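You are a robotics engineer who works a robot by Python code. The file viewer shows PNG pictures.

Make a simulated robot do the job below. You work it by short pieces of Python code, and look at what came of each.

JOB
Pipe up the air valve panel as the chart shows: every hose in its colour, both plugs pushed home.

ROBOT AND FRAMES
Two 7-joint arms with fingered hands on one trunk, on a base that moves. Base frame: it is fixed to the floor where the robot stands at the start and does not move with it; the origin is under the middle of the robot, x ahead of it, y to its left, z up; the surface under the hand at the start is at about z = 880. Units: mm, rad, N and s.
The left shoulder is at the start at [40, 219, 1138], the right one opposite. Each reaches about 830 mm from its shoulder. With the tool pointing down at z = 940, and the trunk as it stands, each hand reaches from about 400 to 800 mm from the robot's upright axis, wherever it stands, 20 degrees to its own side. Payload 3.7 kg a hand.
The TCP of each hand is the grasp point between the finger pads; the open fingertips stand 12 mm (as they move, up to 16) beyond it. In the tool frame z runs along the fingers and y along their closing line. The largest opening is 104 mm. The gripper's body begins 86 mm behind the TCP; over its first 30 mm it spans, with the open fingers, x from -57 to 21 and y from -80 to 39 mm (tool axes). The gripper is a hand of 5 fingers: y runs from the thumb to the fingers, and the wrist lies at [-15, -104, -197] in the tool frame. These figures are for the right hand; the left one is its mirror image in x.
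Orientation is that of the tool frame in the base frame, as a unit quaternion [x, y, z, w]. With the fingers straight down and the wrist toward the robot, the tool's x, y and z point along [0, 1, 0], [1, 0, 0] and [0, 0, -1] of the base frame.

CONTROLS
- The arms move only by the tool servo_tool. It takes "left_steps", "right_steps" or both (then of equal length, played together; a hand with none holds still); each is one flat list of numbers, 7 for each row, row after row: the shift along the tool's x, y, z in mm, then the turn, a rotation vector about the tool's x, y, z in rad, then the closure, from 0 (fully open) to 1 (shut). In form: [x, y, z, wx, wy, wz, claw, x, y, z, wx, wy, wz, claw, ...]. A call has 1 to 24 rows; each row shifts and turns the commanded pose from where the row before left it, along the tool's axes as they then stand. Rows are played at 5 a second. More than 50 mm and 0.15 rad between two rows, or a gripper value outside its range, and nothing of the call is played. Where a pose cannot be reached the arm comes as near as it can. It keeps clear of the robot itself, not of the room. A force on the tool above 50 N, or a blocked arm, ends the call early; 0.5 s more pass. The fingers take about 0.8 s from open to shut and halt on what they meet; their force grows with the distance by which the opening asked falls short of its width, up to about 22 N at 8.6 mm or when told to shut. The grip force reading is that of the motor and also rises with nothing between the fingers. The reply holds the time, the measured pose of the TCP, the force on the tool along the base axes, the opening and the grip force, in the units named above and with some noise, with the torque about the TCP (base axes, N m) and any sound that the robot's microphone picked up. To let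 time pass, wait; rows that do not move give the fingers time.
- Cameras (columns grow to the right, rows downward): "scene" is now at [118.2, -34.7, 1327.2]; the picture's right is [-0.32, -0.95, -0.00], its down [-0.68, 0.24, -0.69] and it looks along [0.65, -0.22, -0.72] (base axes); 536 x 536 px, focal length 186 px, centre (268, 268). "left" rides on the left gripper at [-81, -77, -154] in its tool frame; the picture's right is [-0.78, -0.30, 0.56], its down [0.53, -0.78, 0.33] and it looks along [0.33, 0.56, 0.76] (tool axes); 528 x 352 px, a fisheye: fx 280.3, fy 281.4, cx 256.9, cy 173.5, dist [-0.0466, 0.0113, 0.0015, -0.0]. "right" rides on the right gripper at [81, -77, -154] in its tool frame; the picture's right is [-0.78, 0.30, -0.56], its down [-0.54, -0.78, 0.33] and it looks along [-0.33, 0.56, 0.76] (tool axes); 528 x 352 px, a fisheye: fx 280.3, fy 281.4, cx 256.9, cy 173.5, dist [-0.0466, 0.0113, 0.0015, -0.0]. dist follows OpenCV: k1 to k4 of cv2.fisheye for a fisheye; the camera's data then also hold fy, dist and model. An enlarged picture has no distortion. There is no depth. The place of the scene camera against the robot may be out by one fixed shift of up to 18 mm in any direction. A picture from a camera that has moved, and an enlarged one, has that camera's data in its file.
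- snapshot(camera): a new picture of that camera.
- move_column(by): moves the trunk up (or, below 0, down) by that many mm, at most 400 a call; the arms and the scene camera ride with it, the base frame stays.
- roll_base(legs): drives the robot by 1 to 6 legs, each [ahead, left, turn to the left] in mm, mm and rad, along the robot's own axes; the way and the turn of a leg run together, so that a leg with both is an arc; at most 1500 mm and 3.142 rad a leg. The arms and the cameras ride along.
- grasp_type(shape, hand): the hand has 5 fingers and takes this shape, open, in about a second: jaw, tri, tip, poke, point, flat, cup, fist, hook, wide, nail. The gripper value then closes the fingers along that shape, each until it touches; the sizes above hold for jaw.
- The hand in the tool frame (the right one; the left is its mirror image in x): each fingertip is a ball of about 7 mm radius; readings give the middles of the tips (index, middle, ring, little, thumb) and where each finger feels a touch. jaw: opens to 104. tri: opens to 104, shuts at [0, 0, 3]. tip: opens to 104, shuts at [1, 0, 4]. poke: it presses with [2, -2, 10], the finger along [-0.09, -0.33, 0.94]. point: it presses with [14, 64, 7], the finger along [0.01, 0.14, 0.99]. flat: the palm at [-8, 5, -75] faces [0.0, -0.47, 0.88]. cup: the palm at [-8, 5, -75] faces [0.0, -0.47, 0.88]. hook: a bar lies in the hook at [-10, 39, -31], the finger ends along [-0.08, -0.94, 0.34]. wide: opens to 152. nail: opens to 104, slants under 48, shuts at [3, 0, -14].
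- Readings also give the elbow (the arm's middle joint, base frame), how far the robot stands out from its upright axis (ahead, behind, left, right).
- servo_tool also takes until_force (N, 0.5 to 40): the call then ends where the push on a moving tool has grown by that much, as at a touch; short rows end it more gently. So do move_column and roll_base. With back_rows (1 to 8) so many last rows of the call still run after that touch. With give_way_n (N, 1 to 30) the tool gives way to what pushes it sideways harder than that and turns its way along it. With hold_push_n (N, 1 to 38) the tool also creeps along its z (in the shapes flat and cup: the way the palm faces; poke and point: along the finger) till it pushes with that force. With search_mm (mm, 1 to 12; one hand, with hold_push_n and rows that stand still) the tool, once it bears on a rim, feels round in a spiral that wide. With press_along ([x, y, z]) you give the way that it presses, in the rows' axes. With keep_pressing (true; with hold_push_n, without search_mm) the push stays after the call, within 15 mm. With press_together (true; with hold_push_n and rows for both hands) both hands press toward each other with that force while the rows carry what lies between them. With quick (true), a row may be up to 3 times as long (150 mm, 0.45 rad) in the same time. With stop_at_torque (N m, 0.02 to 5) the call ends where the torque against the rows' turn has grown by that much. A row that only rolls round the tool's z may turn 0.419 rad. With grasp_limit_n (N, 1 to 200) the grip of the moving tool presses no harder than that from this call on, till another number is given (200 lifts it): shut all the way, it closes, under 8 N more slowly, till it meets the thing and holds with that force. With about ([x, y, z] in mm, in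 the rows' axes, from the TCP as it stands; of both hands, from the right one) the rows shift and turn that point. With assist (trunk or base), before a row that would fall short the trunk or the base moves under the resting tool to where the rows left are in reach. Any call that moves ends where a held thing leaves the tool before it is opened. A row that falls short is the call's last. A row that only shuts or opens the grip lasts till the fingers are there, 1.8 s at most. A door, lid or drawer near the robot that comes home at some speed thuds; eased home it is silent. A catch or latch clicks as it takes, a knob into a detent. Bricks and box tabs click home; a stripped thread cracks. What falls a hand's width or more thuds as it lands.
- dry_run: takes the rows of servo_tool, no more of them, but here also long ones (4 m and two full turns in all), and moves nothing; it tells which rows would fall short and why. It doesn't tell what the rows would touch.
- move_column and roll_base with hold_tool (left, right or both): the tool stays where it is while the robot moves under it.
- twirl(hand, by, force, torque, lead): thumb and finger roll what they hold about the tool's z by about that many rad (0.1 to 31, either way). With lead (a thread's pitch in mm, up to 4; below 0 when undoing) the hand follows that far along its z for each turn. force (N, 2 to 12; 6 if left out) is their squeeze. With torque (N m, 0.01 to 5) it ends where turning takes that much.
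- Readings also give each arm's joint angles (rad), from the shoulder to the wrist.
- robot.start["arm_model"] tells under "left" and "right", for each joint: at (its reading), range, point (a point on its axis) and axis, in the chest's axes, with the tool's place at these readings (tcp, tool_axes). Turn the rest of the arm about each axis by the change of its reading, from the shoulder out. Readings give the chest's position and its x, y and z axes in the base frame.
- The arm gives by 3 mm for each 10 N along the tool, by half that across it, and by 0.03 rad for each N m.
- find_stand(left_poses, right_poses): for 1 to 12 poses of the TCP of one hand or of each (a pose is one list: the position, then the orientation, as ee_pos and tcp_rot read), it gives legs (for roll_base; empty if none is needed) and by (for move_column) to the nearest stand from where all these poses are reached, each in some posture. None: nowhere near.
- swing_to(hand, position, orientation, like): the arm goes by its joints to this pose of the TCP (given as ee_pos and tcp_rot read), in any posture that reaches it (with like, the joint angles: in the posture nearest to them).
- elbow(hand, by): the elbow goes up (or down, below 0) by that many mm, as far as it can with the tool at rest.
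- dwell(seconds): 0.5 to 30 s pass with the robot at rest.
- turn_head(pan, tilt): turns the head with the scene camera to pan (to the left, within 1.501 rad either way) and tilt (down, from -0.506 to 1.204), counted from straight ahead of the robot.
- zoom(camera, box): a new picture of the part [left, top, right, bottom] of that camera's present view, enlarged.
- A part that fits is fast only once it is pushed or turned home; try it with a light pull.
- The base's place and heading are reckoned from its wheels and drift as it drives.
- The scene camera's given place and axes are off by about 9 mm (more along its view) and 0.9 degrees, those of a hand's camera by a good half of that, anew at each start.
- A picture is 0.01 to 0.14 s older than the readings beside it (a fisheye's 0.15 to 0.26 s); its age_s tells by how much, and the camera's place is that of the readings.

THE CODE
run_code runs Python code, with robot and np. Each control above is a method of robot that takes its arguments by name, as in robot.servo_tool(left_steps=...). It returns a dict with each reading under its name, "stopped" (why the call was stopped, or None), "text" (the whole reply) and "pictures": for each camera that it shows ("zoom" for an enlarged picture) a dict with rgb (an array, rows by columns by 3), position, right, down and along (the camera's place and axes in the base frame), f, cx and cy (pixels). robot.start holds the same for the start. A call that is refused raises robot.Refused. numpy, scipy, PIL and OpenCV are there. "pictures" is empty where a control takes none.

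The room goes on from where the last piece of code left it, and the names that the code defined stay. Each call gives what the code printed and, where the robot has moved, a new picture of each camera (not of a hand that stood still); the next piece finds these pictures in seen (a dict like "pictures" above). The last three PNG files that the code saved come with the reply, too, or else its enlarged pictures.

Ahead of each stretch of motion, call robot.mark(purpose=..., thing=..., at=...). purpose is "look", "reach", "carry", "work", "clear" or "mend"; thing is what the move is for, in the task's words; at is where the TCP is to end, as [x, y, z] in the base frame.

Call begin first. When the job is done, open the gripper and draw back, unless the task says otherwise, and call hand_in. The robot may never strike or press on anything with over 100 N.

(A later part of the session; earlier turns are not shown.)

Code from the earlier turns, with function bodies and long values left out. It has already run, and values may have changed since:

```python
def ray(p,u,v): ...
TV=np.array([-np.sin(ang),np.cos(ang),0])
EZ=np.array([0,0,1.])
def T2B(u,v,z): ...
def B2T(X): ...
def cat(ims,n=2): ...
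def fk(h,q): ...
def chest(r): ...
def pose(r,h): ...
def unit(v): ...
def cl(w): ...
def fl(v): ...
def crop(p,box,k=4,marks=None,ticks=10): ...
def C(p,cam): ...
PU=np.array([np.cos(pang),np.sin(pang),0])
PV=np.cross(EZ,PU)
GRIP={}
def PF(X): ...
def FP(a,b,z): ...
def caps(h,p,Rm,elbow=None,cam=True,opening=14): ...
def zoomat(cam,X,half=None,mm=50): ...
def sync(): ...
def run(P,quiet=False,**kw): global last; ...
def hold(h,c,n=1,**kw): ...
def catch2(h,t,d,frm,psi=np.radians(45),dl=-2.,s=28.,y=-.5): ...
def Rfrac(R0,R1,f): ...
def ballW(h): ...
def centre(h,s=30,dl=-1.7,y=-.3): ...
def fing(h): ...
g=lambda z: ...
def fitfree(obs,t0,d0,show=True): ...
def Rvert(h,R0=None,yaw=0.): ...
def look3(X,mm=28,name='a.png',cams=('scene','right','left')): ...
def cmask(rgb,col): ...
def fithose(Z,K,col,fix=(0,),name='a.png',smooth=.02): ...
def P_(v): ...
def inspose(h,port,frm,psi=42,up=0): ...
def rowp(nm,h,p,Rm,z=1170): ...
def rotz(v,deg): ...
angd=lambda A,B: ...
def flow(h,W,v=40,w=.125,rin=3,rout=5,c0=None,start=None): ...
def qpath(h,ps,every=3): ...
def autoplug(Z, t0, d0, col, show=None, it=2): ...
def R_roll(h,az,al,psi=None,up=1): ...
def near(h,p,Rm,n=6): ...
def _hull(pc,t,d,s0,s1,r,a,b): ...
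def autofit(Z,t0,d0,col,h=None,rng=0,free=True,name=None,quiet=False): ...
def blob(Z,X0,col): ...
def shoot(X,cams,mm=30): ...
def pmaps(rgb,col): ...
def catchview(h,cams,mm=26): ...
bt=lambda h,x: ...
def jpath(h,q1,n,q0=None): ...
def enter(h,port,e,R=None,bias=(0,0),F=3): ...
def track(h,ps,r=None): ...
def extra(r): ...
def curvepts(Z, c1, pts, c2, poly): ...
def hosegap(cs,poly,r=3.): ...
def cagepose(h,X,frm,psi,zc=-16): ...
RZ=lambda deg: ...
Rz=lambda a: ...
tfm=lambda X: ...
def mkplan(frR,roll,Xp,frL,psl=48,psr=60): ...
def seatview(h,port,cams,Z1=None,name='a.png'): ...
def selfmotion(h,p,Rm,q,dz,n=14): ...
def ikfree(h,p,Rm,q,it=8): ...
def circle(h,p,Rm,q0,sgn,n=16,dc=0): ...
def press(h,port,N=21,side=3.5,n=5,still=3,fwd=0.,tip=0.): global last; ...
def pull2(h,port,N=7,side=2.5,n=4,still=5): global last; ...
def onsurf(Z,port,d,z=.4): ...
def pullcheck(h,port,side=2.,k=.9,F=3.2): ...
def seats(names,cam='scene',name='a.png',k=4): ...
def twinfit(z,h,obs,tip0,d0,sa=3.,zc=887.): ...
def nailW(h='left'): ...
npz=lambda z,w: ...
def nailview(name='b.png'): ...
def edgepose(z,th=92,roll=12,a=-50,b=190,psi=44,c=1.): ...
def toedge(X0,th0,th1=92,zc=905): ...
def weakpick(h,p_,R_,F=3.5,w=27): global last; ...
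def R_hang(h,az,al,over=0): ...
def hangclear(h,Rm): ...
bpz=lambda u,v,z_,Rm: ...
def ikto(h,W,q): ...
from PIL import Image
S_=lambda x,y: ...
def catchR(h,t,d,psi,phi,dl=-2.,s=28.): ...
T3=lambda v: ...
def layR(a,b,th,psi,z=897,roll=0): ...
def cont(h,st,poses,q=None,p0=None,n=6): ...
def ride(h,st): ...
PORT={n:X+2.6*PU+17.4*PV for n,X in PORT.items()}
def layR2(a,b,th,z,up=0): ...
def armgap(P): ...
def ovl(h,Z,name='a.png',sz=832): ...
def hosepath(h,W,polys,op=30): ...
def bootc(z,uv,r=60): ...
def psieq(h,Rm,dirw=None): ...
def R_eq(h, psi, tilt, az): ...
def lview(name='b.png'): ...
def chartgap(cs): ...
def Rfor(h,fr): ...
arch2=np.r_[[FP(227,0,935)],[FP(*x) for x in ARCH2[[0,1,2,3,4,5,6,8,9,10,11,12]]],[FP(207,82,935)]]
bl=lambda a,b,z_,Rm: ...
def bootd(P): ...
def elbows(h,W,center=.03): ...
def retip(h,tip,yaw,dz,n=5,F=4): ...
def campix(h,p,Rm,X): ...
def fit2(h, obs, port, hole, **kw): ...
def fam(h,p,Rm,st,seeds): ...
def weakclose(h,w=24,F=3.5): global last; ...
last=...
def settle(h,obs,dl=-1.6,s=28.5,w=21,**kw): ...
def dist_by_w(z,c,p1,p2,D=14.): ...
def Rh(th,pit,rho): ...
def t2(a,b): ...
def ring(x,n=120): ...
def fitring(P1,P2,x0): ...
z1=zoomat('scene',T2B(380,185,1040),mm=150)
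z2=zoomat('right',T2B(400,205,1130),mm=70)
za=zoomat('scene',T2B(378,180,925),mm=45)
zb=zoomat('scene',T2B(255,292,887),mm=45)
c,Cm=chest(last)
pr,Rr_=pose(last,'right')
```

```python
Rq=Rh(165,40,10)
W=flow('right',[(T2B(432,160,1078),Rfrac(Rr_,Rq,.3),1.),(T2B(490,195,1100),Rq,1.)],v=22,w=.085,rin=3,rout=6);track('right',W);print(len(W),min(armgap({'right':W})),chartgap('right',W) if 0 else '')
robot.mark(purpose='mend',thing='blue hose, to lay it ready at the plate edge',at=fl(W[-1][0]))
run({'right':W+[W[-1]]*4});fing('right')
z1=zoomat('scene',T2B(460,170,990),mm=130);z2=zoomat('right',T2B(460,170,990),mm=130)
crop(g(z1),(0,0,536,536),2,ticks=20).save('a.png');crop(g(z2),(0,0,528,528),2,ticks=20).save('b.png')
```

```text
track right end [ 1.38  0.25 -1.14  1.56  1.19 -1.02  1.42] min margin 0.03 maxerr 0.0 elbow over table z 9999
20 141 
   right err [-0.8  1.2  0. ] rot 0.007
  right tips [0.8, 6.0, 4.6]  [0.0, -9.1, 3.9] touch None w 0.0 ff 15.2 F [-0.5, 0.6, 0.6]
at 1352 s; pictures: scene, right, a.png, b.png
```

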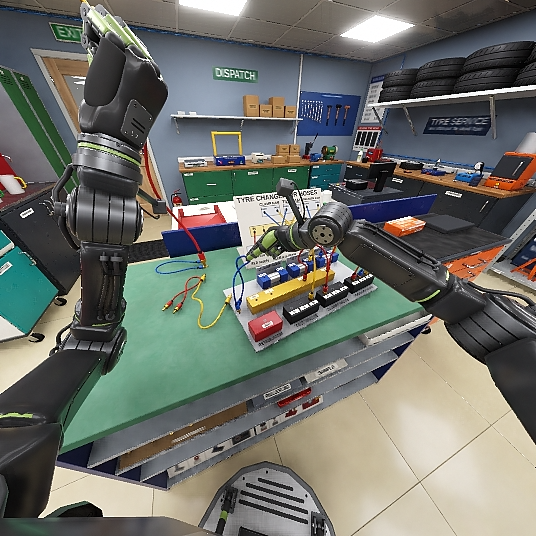

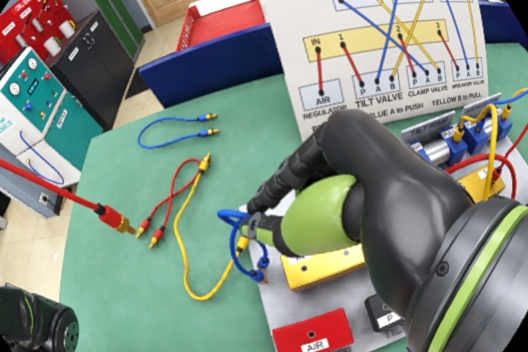

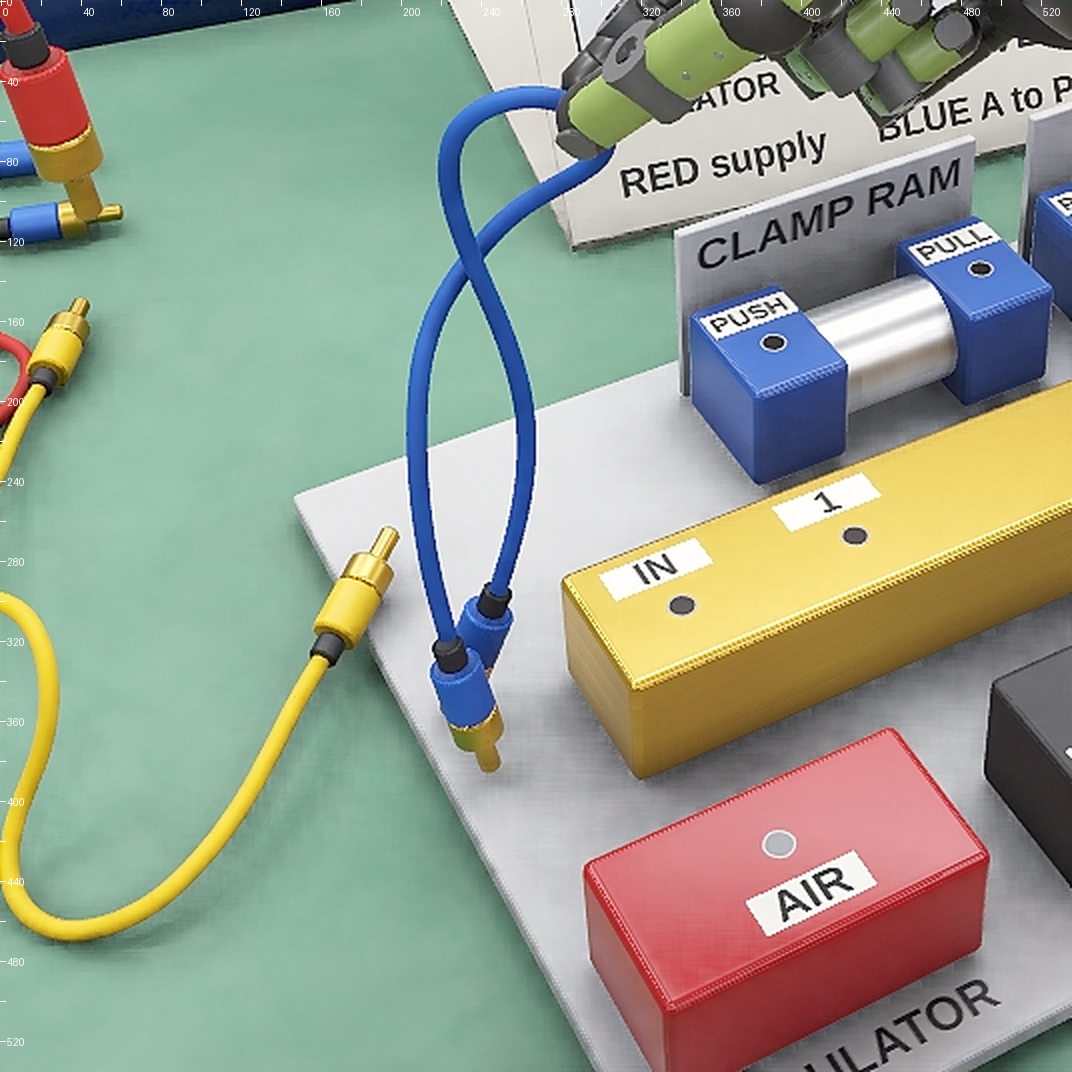

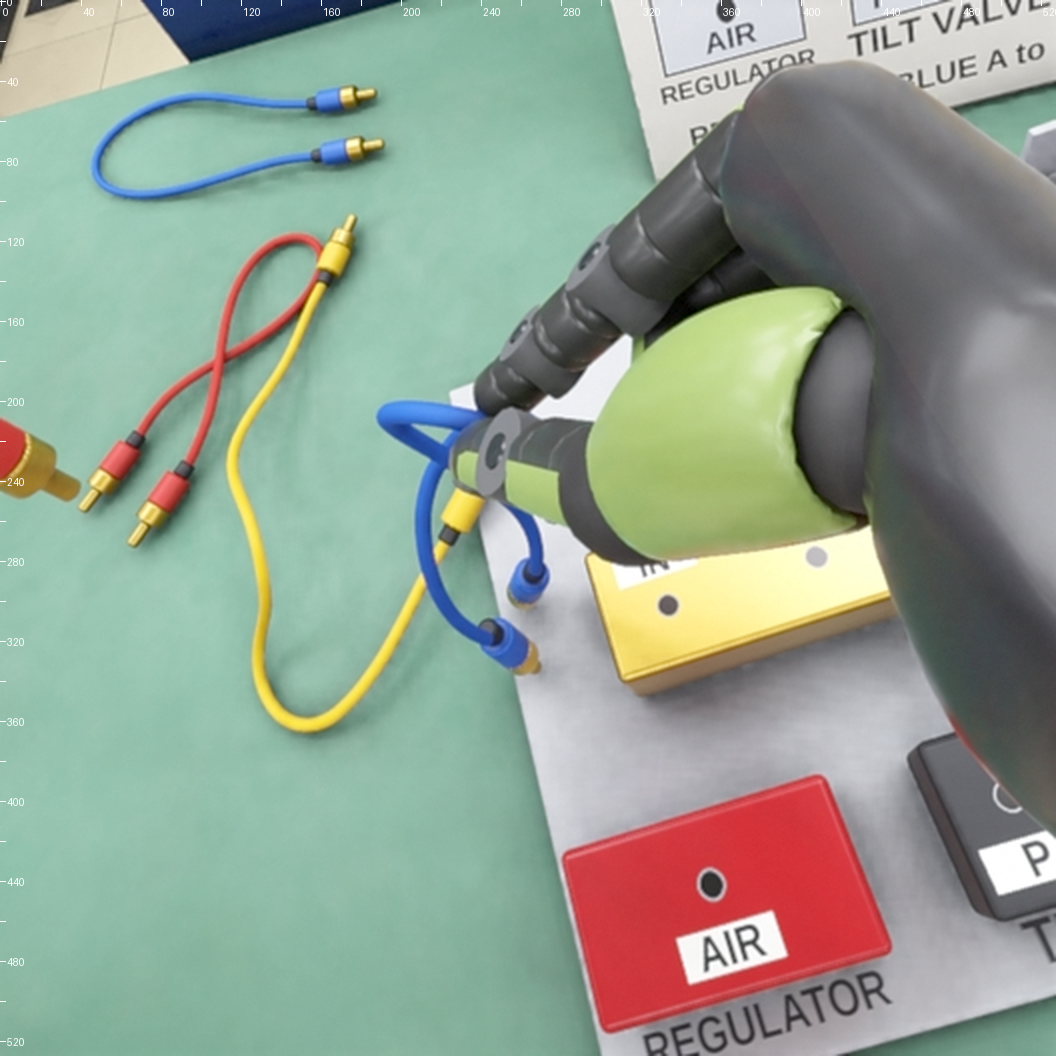

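```python
for nm,a,b in(('front tip',(490,765),(535,668)),('front boot',(449,648),(489,630)),('rear boot',(497,597),(535,573)),('rear collar',(481,660),(522,598)),('cross',(470,265),(445,450))):
    X,e=t2(a,b);print(nm,B2T(X).round(),PF(X).round(),e)
print(B2T(ballW('right')),np.round(last['right_joint angles'],2))
```

```text
front tip [442. 183. 898.] [-45.  83. 898.] [0.1, 0.1]
front boot [436. 190. 940.] [-49.  90. 940.] [0.0, 0.0]
rear boot [454. 209. 933.] [-29. 107. 933.] [0.2, 0.2]
rear collar [446. 204. 917.] [-38. 103. 917.] [1.3, 1.3]
cross [ 457.  215. 1043.] [ -26.  112. 1043.] [0.5, 0.5]
[ 485.8  197.  1098. ] [ 1.4  0.3 -1.2  1.6  1.2 -1.   1.4]
at 1352 s; pictures: none, as the robot has not moved
```

```python
pr,Rr_=pose(last,'right')
W=flow('right',[(pr+10*PU-8*EZ-6*PV,Rr_,1.),(pr+2*PU-30*EZ-6*PV,Rr_,1.),(pr-45*PU-75*EZ-10*PV,Rr_,1.)],v=12,rin=2,rout=4);print(len(W))
robot.mark(purpose='mend',thing='blue hose, to lay it ready at the plate edge',at=fl(W[-1][0]))
run({'right':W});fing('right')
z1=zoomat('scene',T2B(440,190,940),mm=110);z2=zoomat('right',T2B(440,190,920),mm=110)
crop(g(z1),(0,0,536,536),2,ticks=20).save('a.png');crop(g(z2),(0,0,528,528),2,ticks=20).save('b.png')
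```

```text
12
   right err [ 0.7 -0.8  0.8] rot 0.008
  right tips [0.8, 6.0, 4.6]  [0.0, -9.1, 3.9] touch None w 0.0 ff 14.9 F [-0.3, 0.1, 0.1]
at 1356 s; pictures: scene, right, a.png, b.png
```

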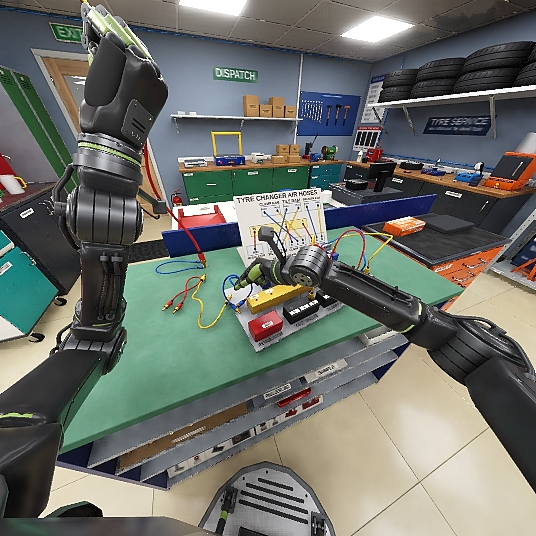

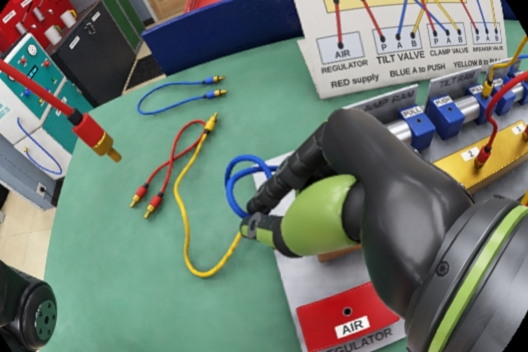

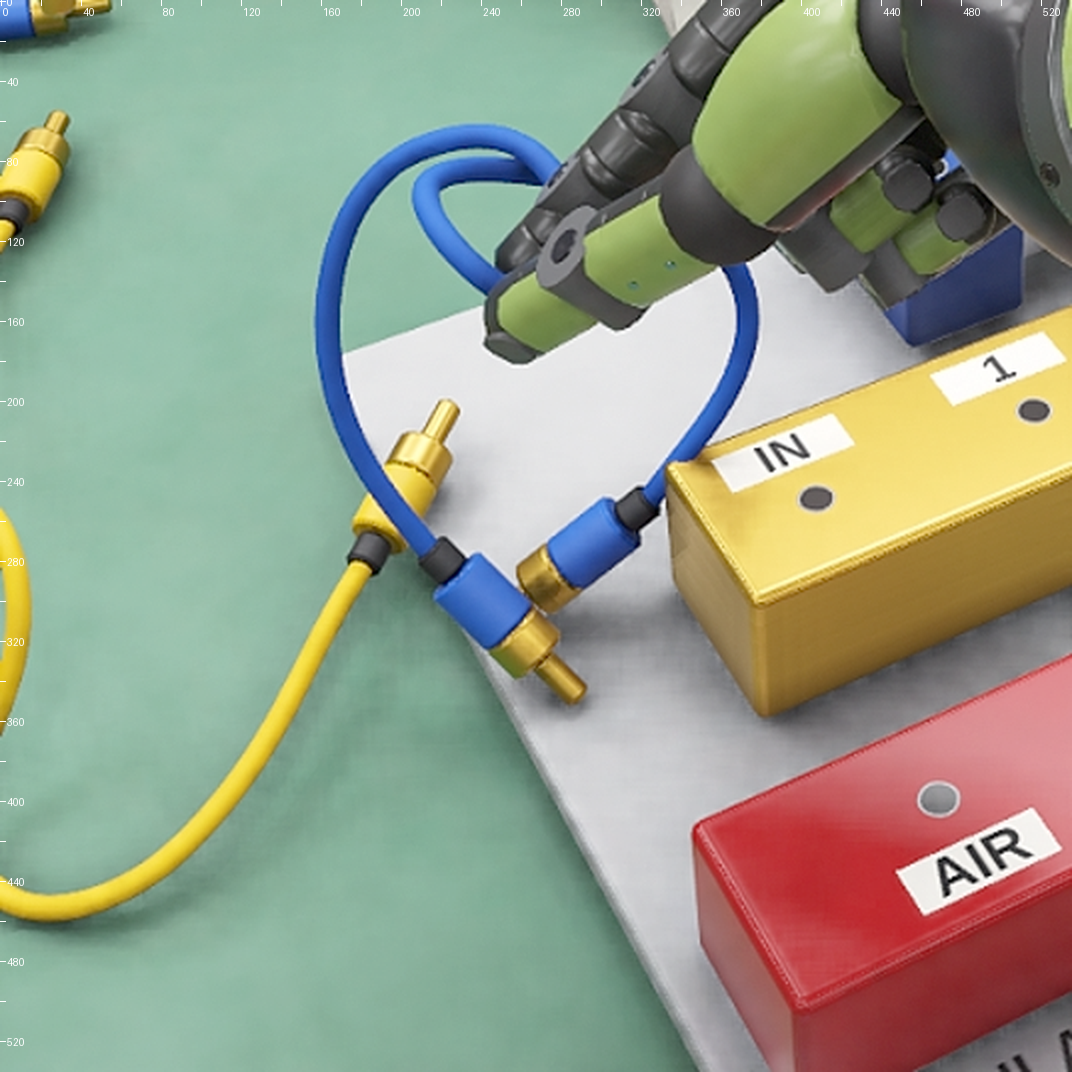

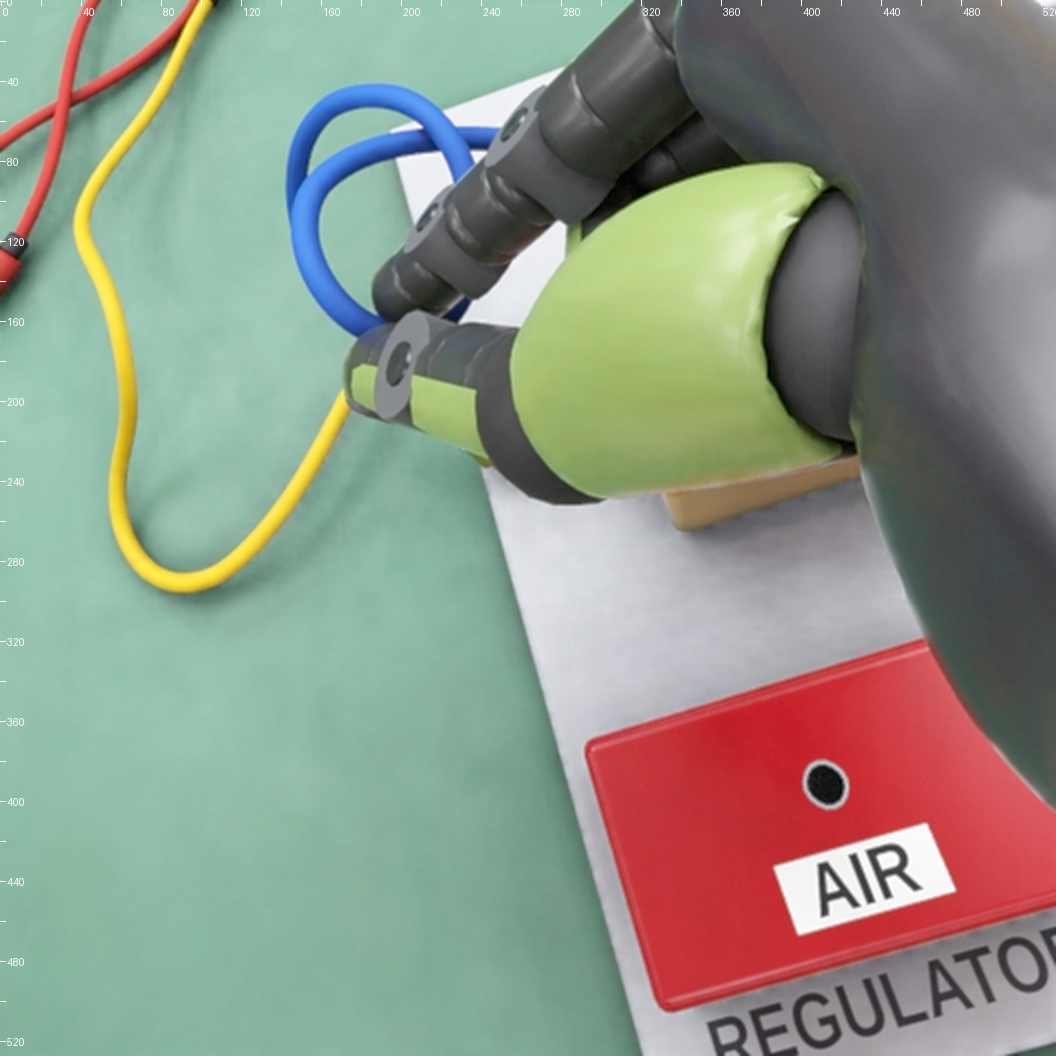

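```python
pr,Rr_=pose(last,'right');print(PF(ballW('right')))
W=flow('right',[(pr-55*PU-12*EZ-25*PV,Rr_,1.),(pr-105*PU-45*EZ-35*PV,Rr_,1.)],v=14,rin=2,rout=4);print(len(W),min(armgap({'right':W})))
robot.mark(purpose='mend',thing='blue hose, to lay it ready at the plate edge',at=fl(W[-1][0]))
run({'right':W});fing('right');print(PF(ballW('right')))
z1=zoomat('scene',T2B(400,180,920),mm=120);z2=zoomat('right',T2B(400,190,920),mm=110)
crop(g(z1),(0,0,536,536),2,ticks=20).save('a.png');crop(g(z2),(0,0,528,528),2,ticks=20).save('b.png')
```

```text
[ -43.7   79.4 1023.8]
12 91
   right err [-0.4  1.8  0.9] rot 0.002
  right tips [0.8, 6.0, 4.6]  [0.0, -9.1, 3.9] touch None w 0.0 ff 15.0 F [0.3, -1.0, -0.4]
[-149.1   46.2  979.7]
at 1359 s; pictures: scene, right, a.png, b.png
```

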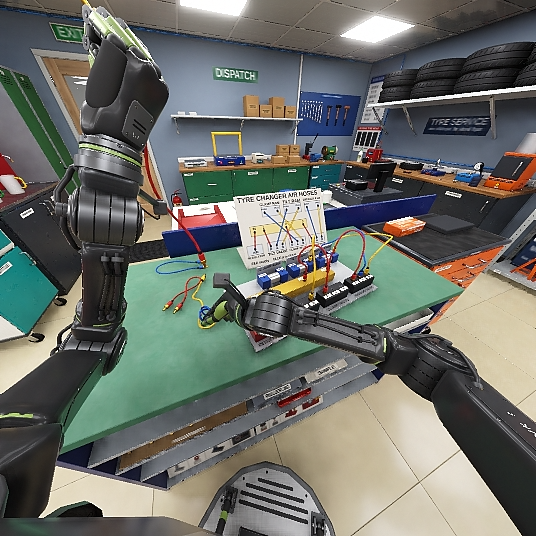

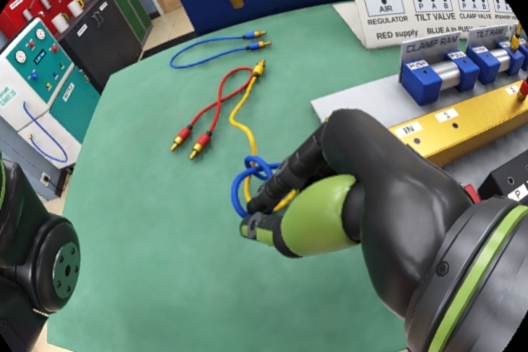

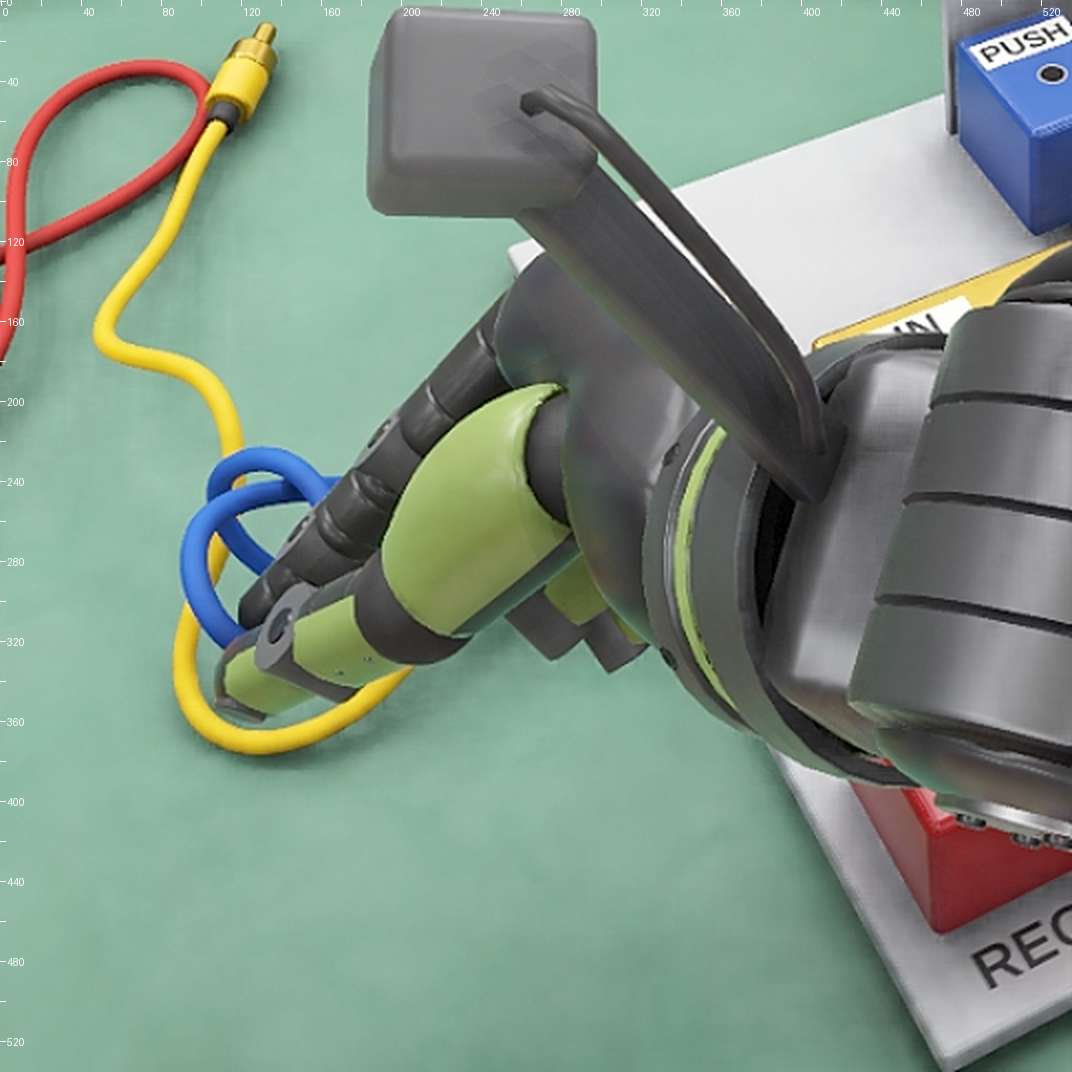

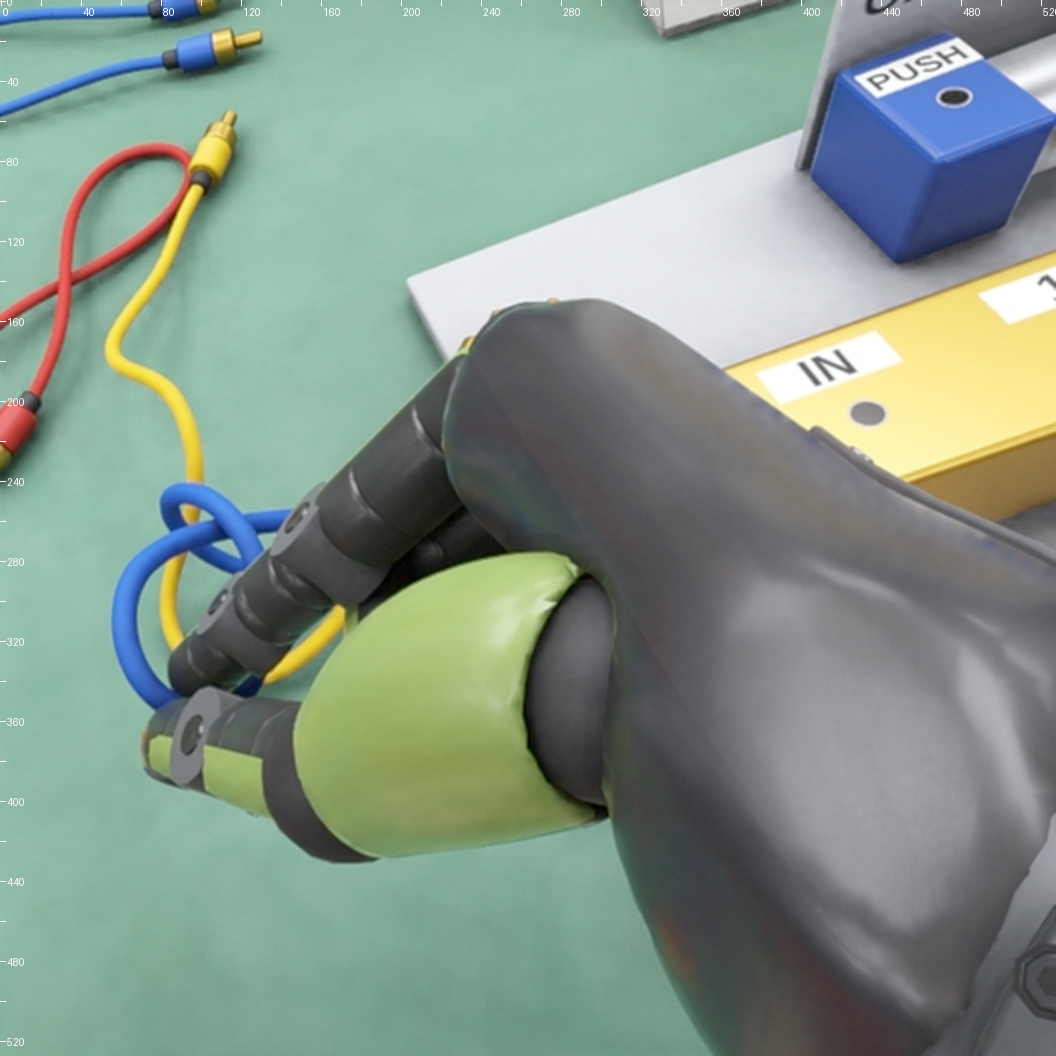

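```python
pr,Rr_=pose(last,'right')
W=flow('right',[(pr-22*PU-35*EZ-10*PV,Rr_,1.),(pr-32*PU-70*EZ-14*PV,Rr_,1.)],v=14,rin=2,rout=3);print(len(W),min(armgap({'right':W})));track('right',W)
print('low',[round(min(a[2],b[2])-r) for a,b,r in caps('right',*W[-1][:2])])
robot.mark(purpose='mend',thing='blue hose, to lay it ready at the plate edge',at=fl(W[-1][0]))
run({'right':W});fing('right');print(PF(ballW('right')))
hold('right',cl(26),n=2,grasp_limit_n=200);fing('right')
pr,Rr_=pose(last,'right')
W=flow('right',[(pr-25*Rr_[:,2]+12*EZ,Rr_,cl(26))],v=14,rin=2,rout=2)
robot.mark(purpose='clear',thing='blue hose',at=fl(W[-1][0]));run({'right':W})
z1=zoomat('scene',T2B(370,160,900),mm=130);z2=zoomat('right',T2B(350,160,900),mm=110)
cat([g(z1),g(z2)],2).resize((1608,804),Image.LANCZOS).save('a.png')
```

```text
9 88
  track right end [ 0.93  0.05 -1.42  1.79  0.4  -1.01  1.9 ] min margin 0.45 maxerr 0.0 elbow over table z 9999
low [903, 919, 932, 900, 913, 928, 920, 909, 902, 919, 908, 901, 927, 954, 964, 1074, 1045]
   right err [-0.2 -0.8 -1.6] rot 0.002
  right tips [0.8, 6.0, 4.6]  [0.0, -9.1, 3.9] touch None w 0.0 ff 14.9 F [0.1, 0.1, -0.3]
[-181.3   31.5  908.1]
  right tips [-0.2, 23.1, 4.1]  [-0.7, -21.4, 2.9] touch None w 31.5 ff 0.1 F [0.1, 0.2, 0.0]
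   right err [-0.1 -0.9 -0.5] rot 0.002
at 1365 s; pictures: scene, right, a.png
```

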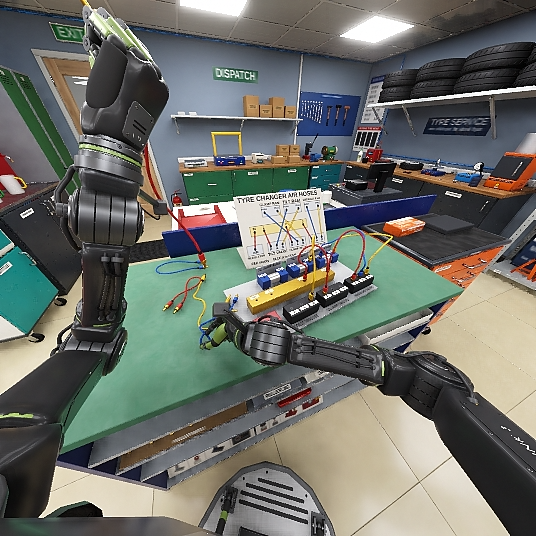

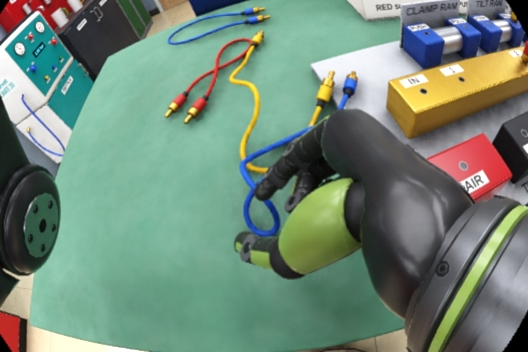

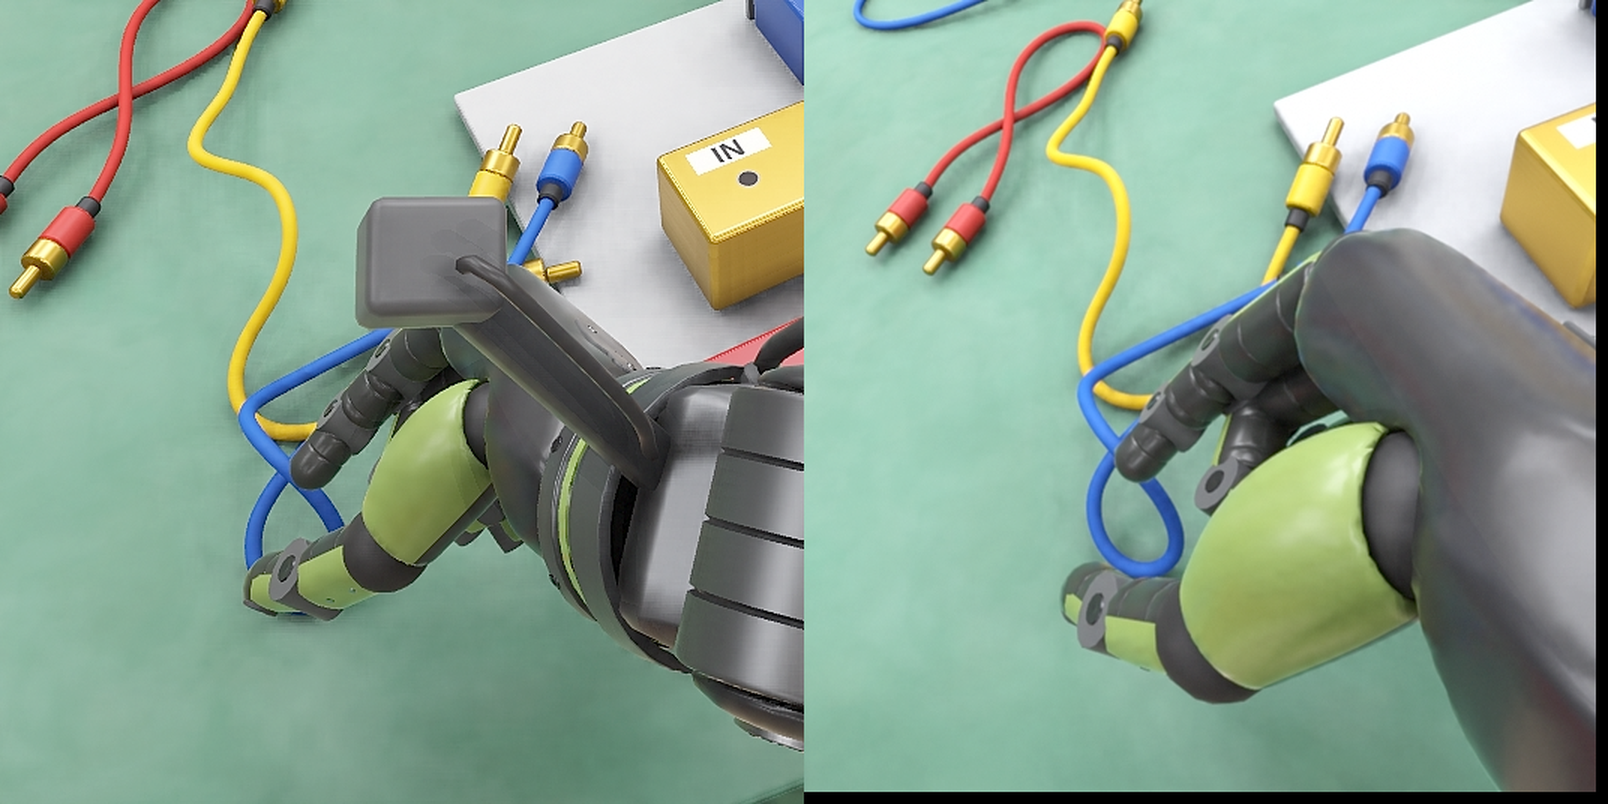

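```python
print(GRIP, {k:PF(v).round(1) for k,v in PORT.items()})
```

```text
{'left': (array([22.6, -0. , 20.8]), array([ 0.8, -0. ,  0.6])), 'right': (array([-27.1,   1.1,  12.3]), array([-0.9,  0. ,  0.4]))} {'A1': array([129. ,   0.3, 930.5]), 'A2': array([263.7,   0.2, 930.5]), 'A3': array([398.3,   0.1, 930.5]), 'AIR': array([  0. ,   0. , 930.5]), 'B1': array([165.9,   0.1, 930.5]), 'B2': array([300.5,   0.1, 930.5]), 'B3': array([435.1,   0. , 930.5]), 'IN': array([ 15. ,  82.1, 930.5]), 'M1': array([ 70.1,  81.9, 930.5]), 'M2': array([207.1,  82.5, 930.5]), 'M3': array([318.7,  82.1, 930.5]), 'P1': array([ 93.2,   0.6, 930.5]), 'P2': array([226.8,   0.4, 930.5]), 'P3': array([361.4,   0.2, 930.5]), 'PULL1': array([168. , 167.2, 930.5]), 'PULL2': array([302.5, 167.8, 930.5]), 'PULL3': array([437.4, 167.2, 930.5]), 'PUSH1': array([ 90.6, 167.9, 930.5]), 'PUSH2': array([225.2, 167.2, 930.5]), 'PUSH3': array([359.5, 167.9, 930.5])}
at 1365 s; pictures: none, as the robot has not moved
```

```python
import linecache
ks=sorted([k for k in linecache.cache if k.startswith('code')],key=lambda s:int(s[4:]))
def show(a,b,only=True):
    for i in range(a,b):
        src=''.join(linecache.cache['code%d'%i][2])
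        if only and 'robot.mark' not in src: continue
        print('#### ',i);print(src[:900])
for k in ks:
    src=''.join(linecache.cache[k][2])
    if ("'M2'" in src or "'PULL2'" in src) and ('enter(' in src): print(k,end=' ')
print();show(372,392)
```

```text
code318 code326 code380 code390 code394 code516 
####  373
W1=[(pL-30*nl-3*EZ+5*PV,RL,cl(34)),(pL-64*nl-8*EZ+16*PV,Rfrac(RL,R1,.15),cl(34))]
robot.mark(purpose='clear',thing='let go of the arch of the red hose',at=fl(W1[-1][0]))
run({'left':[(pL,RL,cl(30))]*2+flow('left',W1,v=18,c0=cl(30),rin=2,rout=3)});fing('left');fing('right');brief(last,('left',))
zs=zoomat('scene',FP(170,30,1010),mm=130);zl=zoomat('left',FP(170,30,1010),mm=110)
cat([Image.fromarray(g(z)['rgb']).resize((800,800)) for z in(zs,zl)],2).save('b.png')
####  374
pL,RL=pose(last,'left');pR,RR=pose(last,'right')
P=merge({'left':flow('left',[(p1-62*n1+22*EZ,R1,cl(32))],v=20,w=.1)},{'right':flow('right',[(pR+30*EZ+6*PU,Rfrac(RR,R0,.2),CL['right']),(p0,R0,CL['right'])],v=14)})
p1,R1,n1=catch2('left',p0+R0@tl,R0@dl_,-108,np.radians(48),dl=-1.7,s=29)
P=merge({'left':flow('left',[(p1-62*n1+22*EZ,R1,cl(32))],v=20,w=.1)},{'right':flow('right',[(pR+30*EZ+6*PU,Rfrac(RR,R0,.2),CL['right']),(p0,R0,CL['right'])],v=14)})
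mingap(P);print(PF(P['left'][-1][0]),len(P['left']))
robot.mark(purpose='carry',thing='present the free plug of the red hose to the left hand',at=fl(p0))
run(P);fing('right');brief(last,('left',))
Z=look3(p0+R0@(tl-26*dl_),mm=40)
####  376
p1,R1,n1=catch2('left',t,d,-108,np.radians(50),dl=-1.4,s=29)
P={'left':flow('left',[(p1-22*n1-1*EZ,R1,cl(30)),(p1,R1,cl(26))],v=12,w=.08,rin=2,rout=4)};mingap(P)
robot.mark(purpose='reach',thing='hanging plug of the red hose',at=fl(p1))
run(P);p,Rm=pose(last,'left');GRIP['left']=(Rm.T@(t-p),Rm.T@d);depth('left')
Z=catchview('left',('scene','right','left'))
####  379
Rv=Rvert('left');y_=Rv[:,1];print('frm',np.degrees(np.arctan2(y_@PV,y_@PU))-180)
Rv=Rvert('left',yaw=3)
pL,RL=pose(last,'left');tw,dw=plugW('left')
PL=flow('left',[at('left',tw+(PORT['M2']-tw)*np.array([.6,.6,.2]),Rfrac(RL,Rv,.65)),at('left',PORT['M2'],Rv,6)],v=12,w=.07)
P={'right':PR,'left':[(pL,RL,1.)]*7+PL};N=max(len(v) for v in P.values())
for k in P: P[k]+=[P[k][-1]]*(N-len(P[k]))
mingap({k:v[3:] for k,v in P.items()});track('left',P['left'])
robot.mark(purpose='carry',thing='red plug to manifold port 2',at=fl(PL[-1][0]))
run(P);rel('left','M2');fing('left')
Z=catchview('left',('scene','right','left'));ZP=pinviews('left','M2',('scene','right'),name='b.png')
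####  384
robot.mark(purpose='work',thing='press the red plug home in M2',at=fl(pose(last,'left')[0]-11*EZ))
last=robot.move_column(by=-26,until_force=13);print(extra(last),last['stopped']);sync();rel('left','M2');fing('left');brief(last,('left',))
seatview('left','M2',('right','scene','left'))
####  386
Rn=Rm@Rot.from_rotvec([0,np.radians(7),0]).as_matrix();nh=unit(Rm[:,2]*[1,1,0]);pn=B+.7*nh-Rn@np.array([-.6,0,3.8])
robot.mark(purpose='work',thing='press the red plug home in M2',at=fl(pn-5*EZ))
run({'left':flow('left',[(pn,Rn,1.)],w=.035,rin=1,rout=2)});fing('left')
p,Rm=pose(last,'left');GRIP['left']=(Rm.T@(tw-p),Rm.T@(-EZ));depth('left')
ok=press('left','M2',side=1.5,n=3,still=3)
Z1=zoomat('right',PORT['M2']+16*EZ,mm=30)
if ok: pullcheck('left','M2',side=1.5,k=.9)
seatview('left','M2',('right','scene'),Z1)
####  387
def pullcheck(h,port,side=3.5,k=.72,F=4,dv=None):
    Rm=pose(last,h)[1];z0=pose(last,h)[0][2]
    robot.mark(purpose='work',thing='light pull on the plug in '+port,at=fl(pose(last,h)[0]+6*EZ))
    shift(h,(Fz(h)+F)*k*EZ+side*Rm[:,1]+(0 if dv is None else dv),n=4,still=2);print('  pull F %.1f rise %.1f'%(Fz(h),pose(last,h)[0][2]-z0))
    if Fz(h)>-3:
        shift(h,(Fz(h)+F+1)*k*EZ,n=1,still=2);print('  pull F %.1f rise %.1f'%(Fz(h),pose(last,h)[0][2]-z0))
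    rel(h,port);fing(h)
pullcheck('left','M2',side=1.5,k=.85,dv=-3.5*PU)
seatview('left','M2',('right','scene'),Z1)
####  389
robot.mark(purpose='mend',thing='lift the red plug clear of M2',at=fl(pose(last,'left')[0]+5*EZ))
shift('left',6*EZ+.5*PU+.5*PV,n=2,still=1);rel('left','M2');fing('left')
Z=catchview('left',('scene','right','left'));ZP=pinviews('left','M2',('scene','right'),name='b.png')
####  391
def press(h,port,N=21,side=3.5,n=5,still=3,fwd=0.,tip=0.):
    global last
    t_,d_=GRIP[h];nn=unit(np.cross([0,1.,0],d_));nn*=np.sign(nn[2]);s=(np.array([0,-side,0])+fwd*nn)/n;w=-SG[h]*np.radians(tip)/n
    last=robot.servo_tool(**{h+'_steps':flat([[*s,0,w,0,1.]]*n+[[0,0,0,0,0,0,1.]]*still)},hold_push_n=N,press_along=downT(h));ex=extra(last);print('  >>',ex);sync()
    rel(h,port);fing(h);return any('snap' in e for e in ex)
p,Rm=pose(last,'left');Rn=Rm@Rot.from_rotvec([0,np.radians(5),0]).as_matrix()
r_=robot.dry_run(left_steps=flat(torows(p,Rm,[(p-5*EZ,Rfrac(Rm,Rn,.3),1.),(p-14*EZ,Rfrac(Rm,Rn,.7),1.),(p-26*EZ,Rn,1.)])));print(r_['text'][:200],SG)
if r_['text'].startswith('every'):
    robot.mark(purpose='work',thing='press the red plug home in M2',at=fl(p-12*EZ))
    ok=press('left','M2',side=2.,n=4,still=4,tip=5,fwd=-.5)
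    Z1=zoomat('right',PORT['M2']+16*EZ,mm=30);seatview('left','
at 1365 s; pictures: none, as the robot has not moved
```

```python
c,Cm=chest(last);pl,Rl=pose(last,'left');pr,Rr_=pose(last,'right')
Rh3=R_eq('left',30,28,-10)
Wl=flow('left',[bpz(400,185,1440,Rz(np.radians(-62))@Rfrac(Rl,Rz(np.radians(125))@Rh3,.5)),bpz(515,140,1412,Rh3)],v=22,w=.1,rin=3,rout=7)
pc_,Rc_,nc_=catch2('right',T2B(505,90,1035),-EZ,52,np.radians(41),dl=-1,s=29)
nh=unit(Rc_[:,2]*[1,1,0])
Wr=flow('right',[(T2B(385,55,1000),Rfrac(Rr_,Rc_,.3),cl(30)),(pc_-85*nh+15*EZ,Rc_,cl(32))],v=30,w=.1)
Wr+= [Wr[-1]]*(len(Wl)-len(Wr))
P={'left':Wl,'right':Wr};q=track('left',Wl);track('right',Wr);print(len(Wl),armgap(P));elbows('left',Wl,0.);print(B2T(Wr[-1][0]))
ye=np.array([FP(166,0,935),FP(166,0,1000),FP(170,15,1090),FP(195,50,1150),FP(250,120,1120),FP(302,167,1000)])
hosepath('right',Wr[::2],[ye,arch2])
print(cont('right',(c,Cm),[(pc_,Rc_),catch2('right',PORT['P1']-12*EZ,-EZ,20,np.radians(41))[:2]],q=track('right',Wr),p0=Wr[-1][:2]))
```

```text
track left end [ 1.11  0.35 -0.57  1.4   0.34  1.11  0.29] min margin 0.23 maxerr 0.0 elbow over table z 1004
  track right end [ 1.28  0.75 -1.07  2.21  1.03 -1.17  1.62] min margin 0.21 maxerr 0.0 elbow over table z 9999
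28 [108, 113, 123, 137, 151, 166, 184, 203, 208, 216, 225, 233, 235, 233, 227, 219, 210, 202, 193, 184, 174, 165, 157, 151, 145, 142, 139, 139]
[[ 139  129  122  120  125  138  163  198  226  236]
 [ 101   96   91   91   96  104  112  117  117  116]
 [1016 1010 1005 1005 1011 1021 1032 1043 1052 1055]]
[ 580.9   47.6 1081.5]
[[ 204  196  185  168  147  117   97   89   89   89   89   89   89   89]
 [ 220  213  204  190  165  136  112  104  104  104  104  104  104  104]
 [ 931  960  994 1016 1039 1058 1067 1069 1070 1070 1070 1070 1070 1071]]
  track right end [ 1.28  0.75 -1.07  2.21  1.03 -1.17  1.62] min margin 0.21 maxerr 0.0 elbow over table z 9999
([0.32, 0.39], array([ 0.9,  0.4, -1.2,  2. ,  0.2, -1.5,  2.1]))
at 1365 s; pictures: none, as the robot has not moved
```

```python
robot.mark(purpose='carry',thing='red hose for manifold 1 to tilt valve P',at=fl(Wl[-1][0]))
run(P);robot.dwell(seconds=1.5);sync();fing('left');fing('right')
X=T2B(505,100,1060);Z={k:zoomat(k,X,mm=65) for k in('scene','right')}
cat([crop(Z[k],(0,0,520,520),2,ticks=20) for k in Z],2).resize((1872,936)).save('a.png')
zb=zoomat('scene',T2B(380,180,890),mm=130);crop(g(zb),(0,0,536,536),2,ticks=20).save('c.png')
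Zl=lview()
```

```text
left err [-0.6  1.9 -2.3] rot 0.010
   right err [1.3 0.2 1.6] rot 0.005
  left tips [-1.0, 10.0, 3.6]  [-0.6, -12.2, 2.4] touch [[-1.0, 6.6, 2.8], None, None, None, [-0.2, -7.1, 2.2]] w 8.8 ff 22.0 F [-0.3, 0.2, 0.3]
  right tips [-0.5, 22.9, 3.9]  [0.1, -24.2, 3.3] touch None w 31.6 ff 0.1 F [-0.5, -0.3, 0.9]
at 1374 s; pictures: scene, right, left, a.png, c.png, b.png
```

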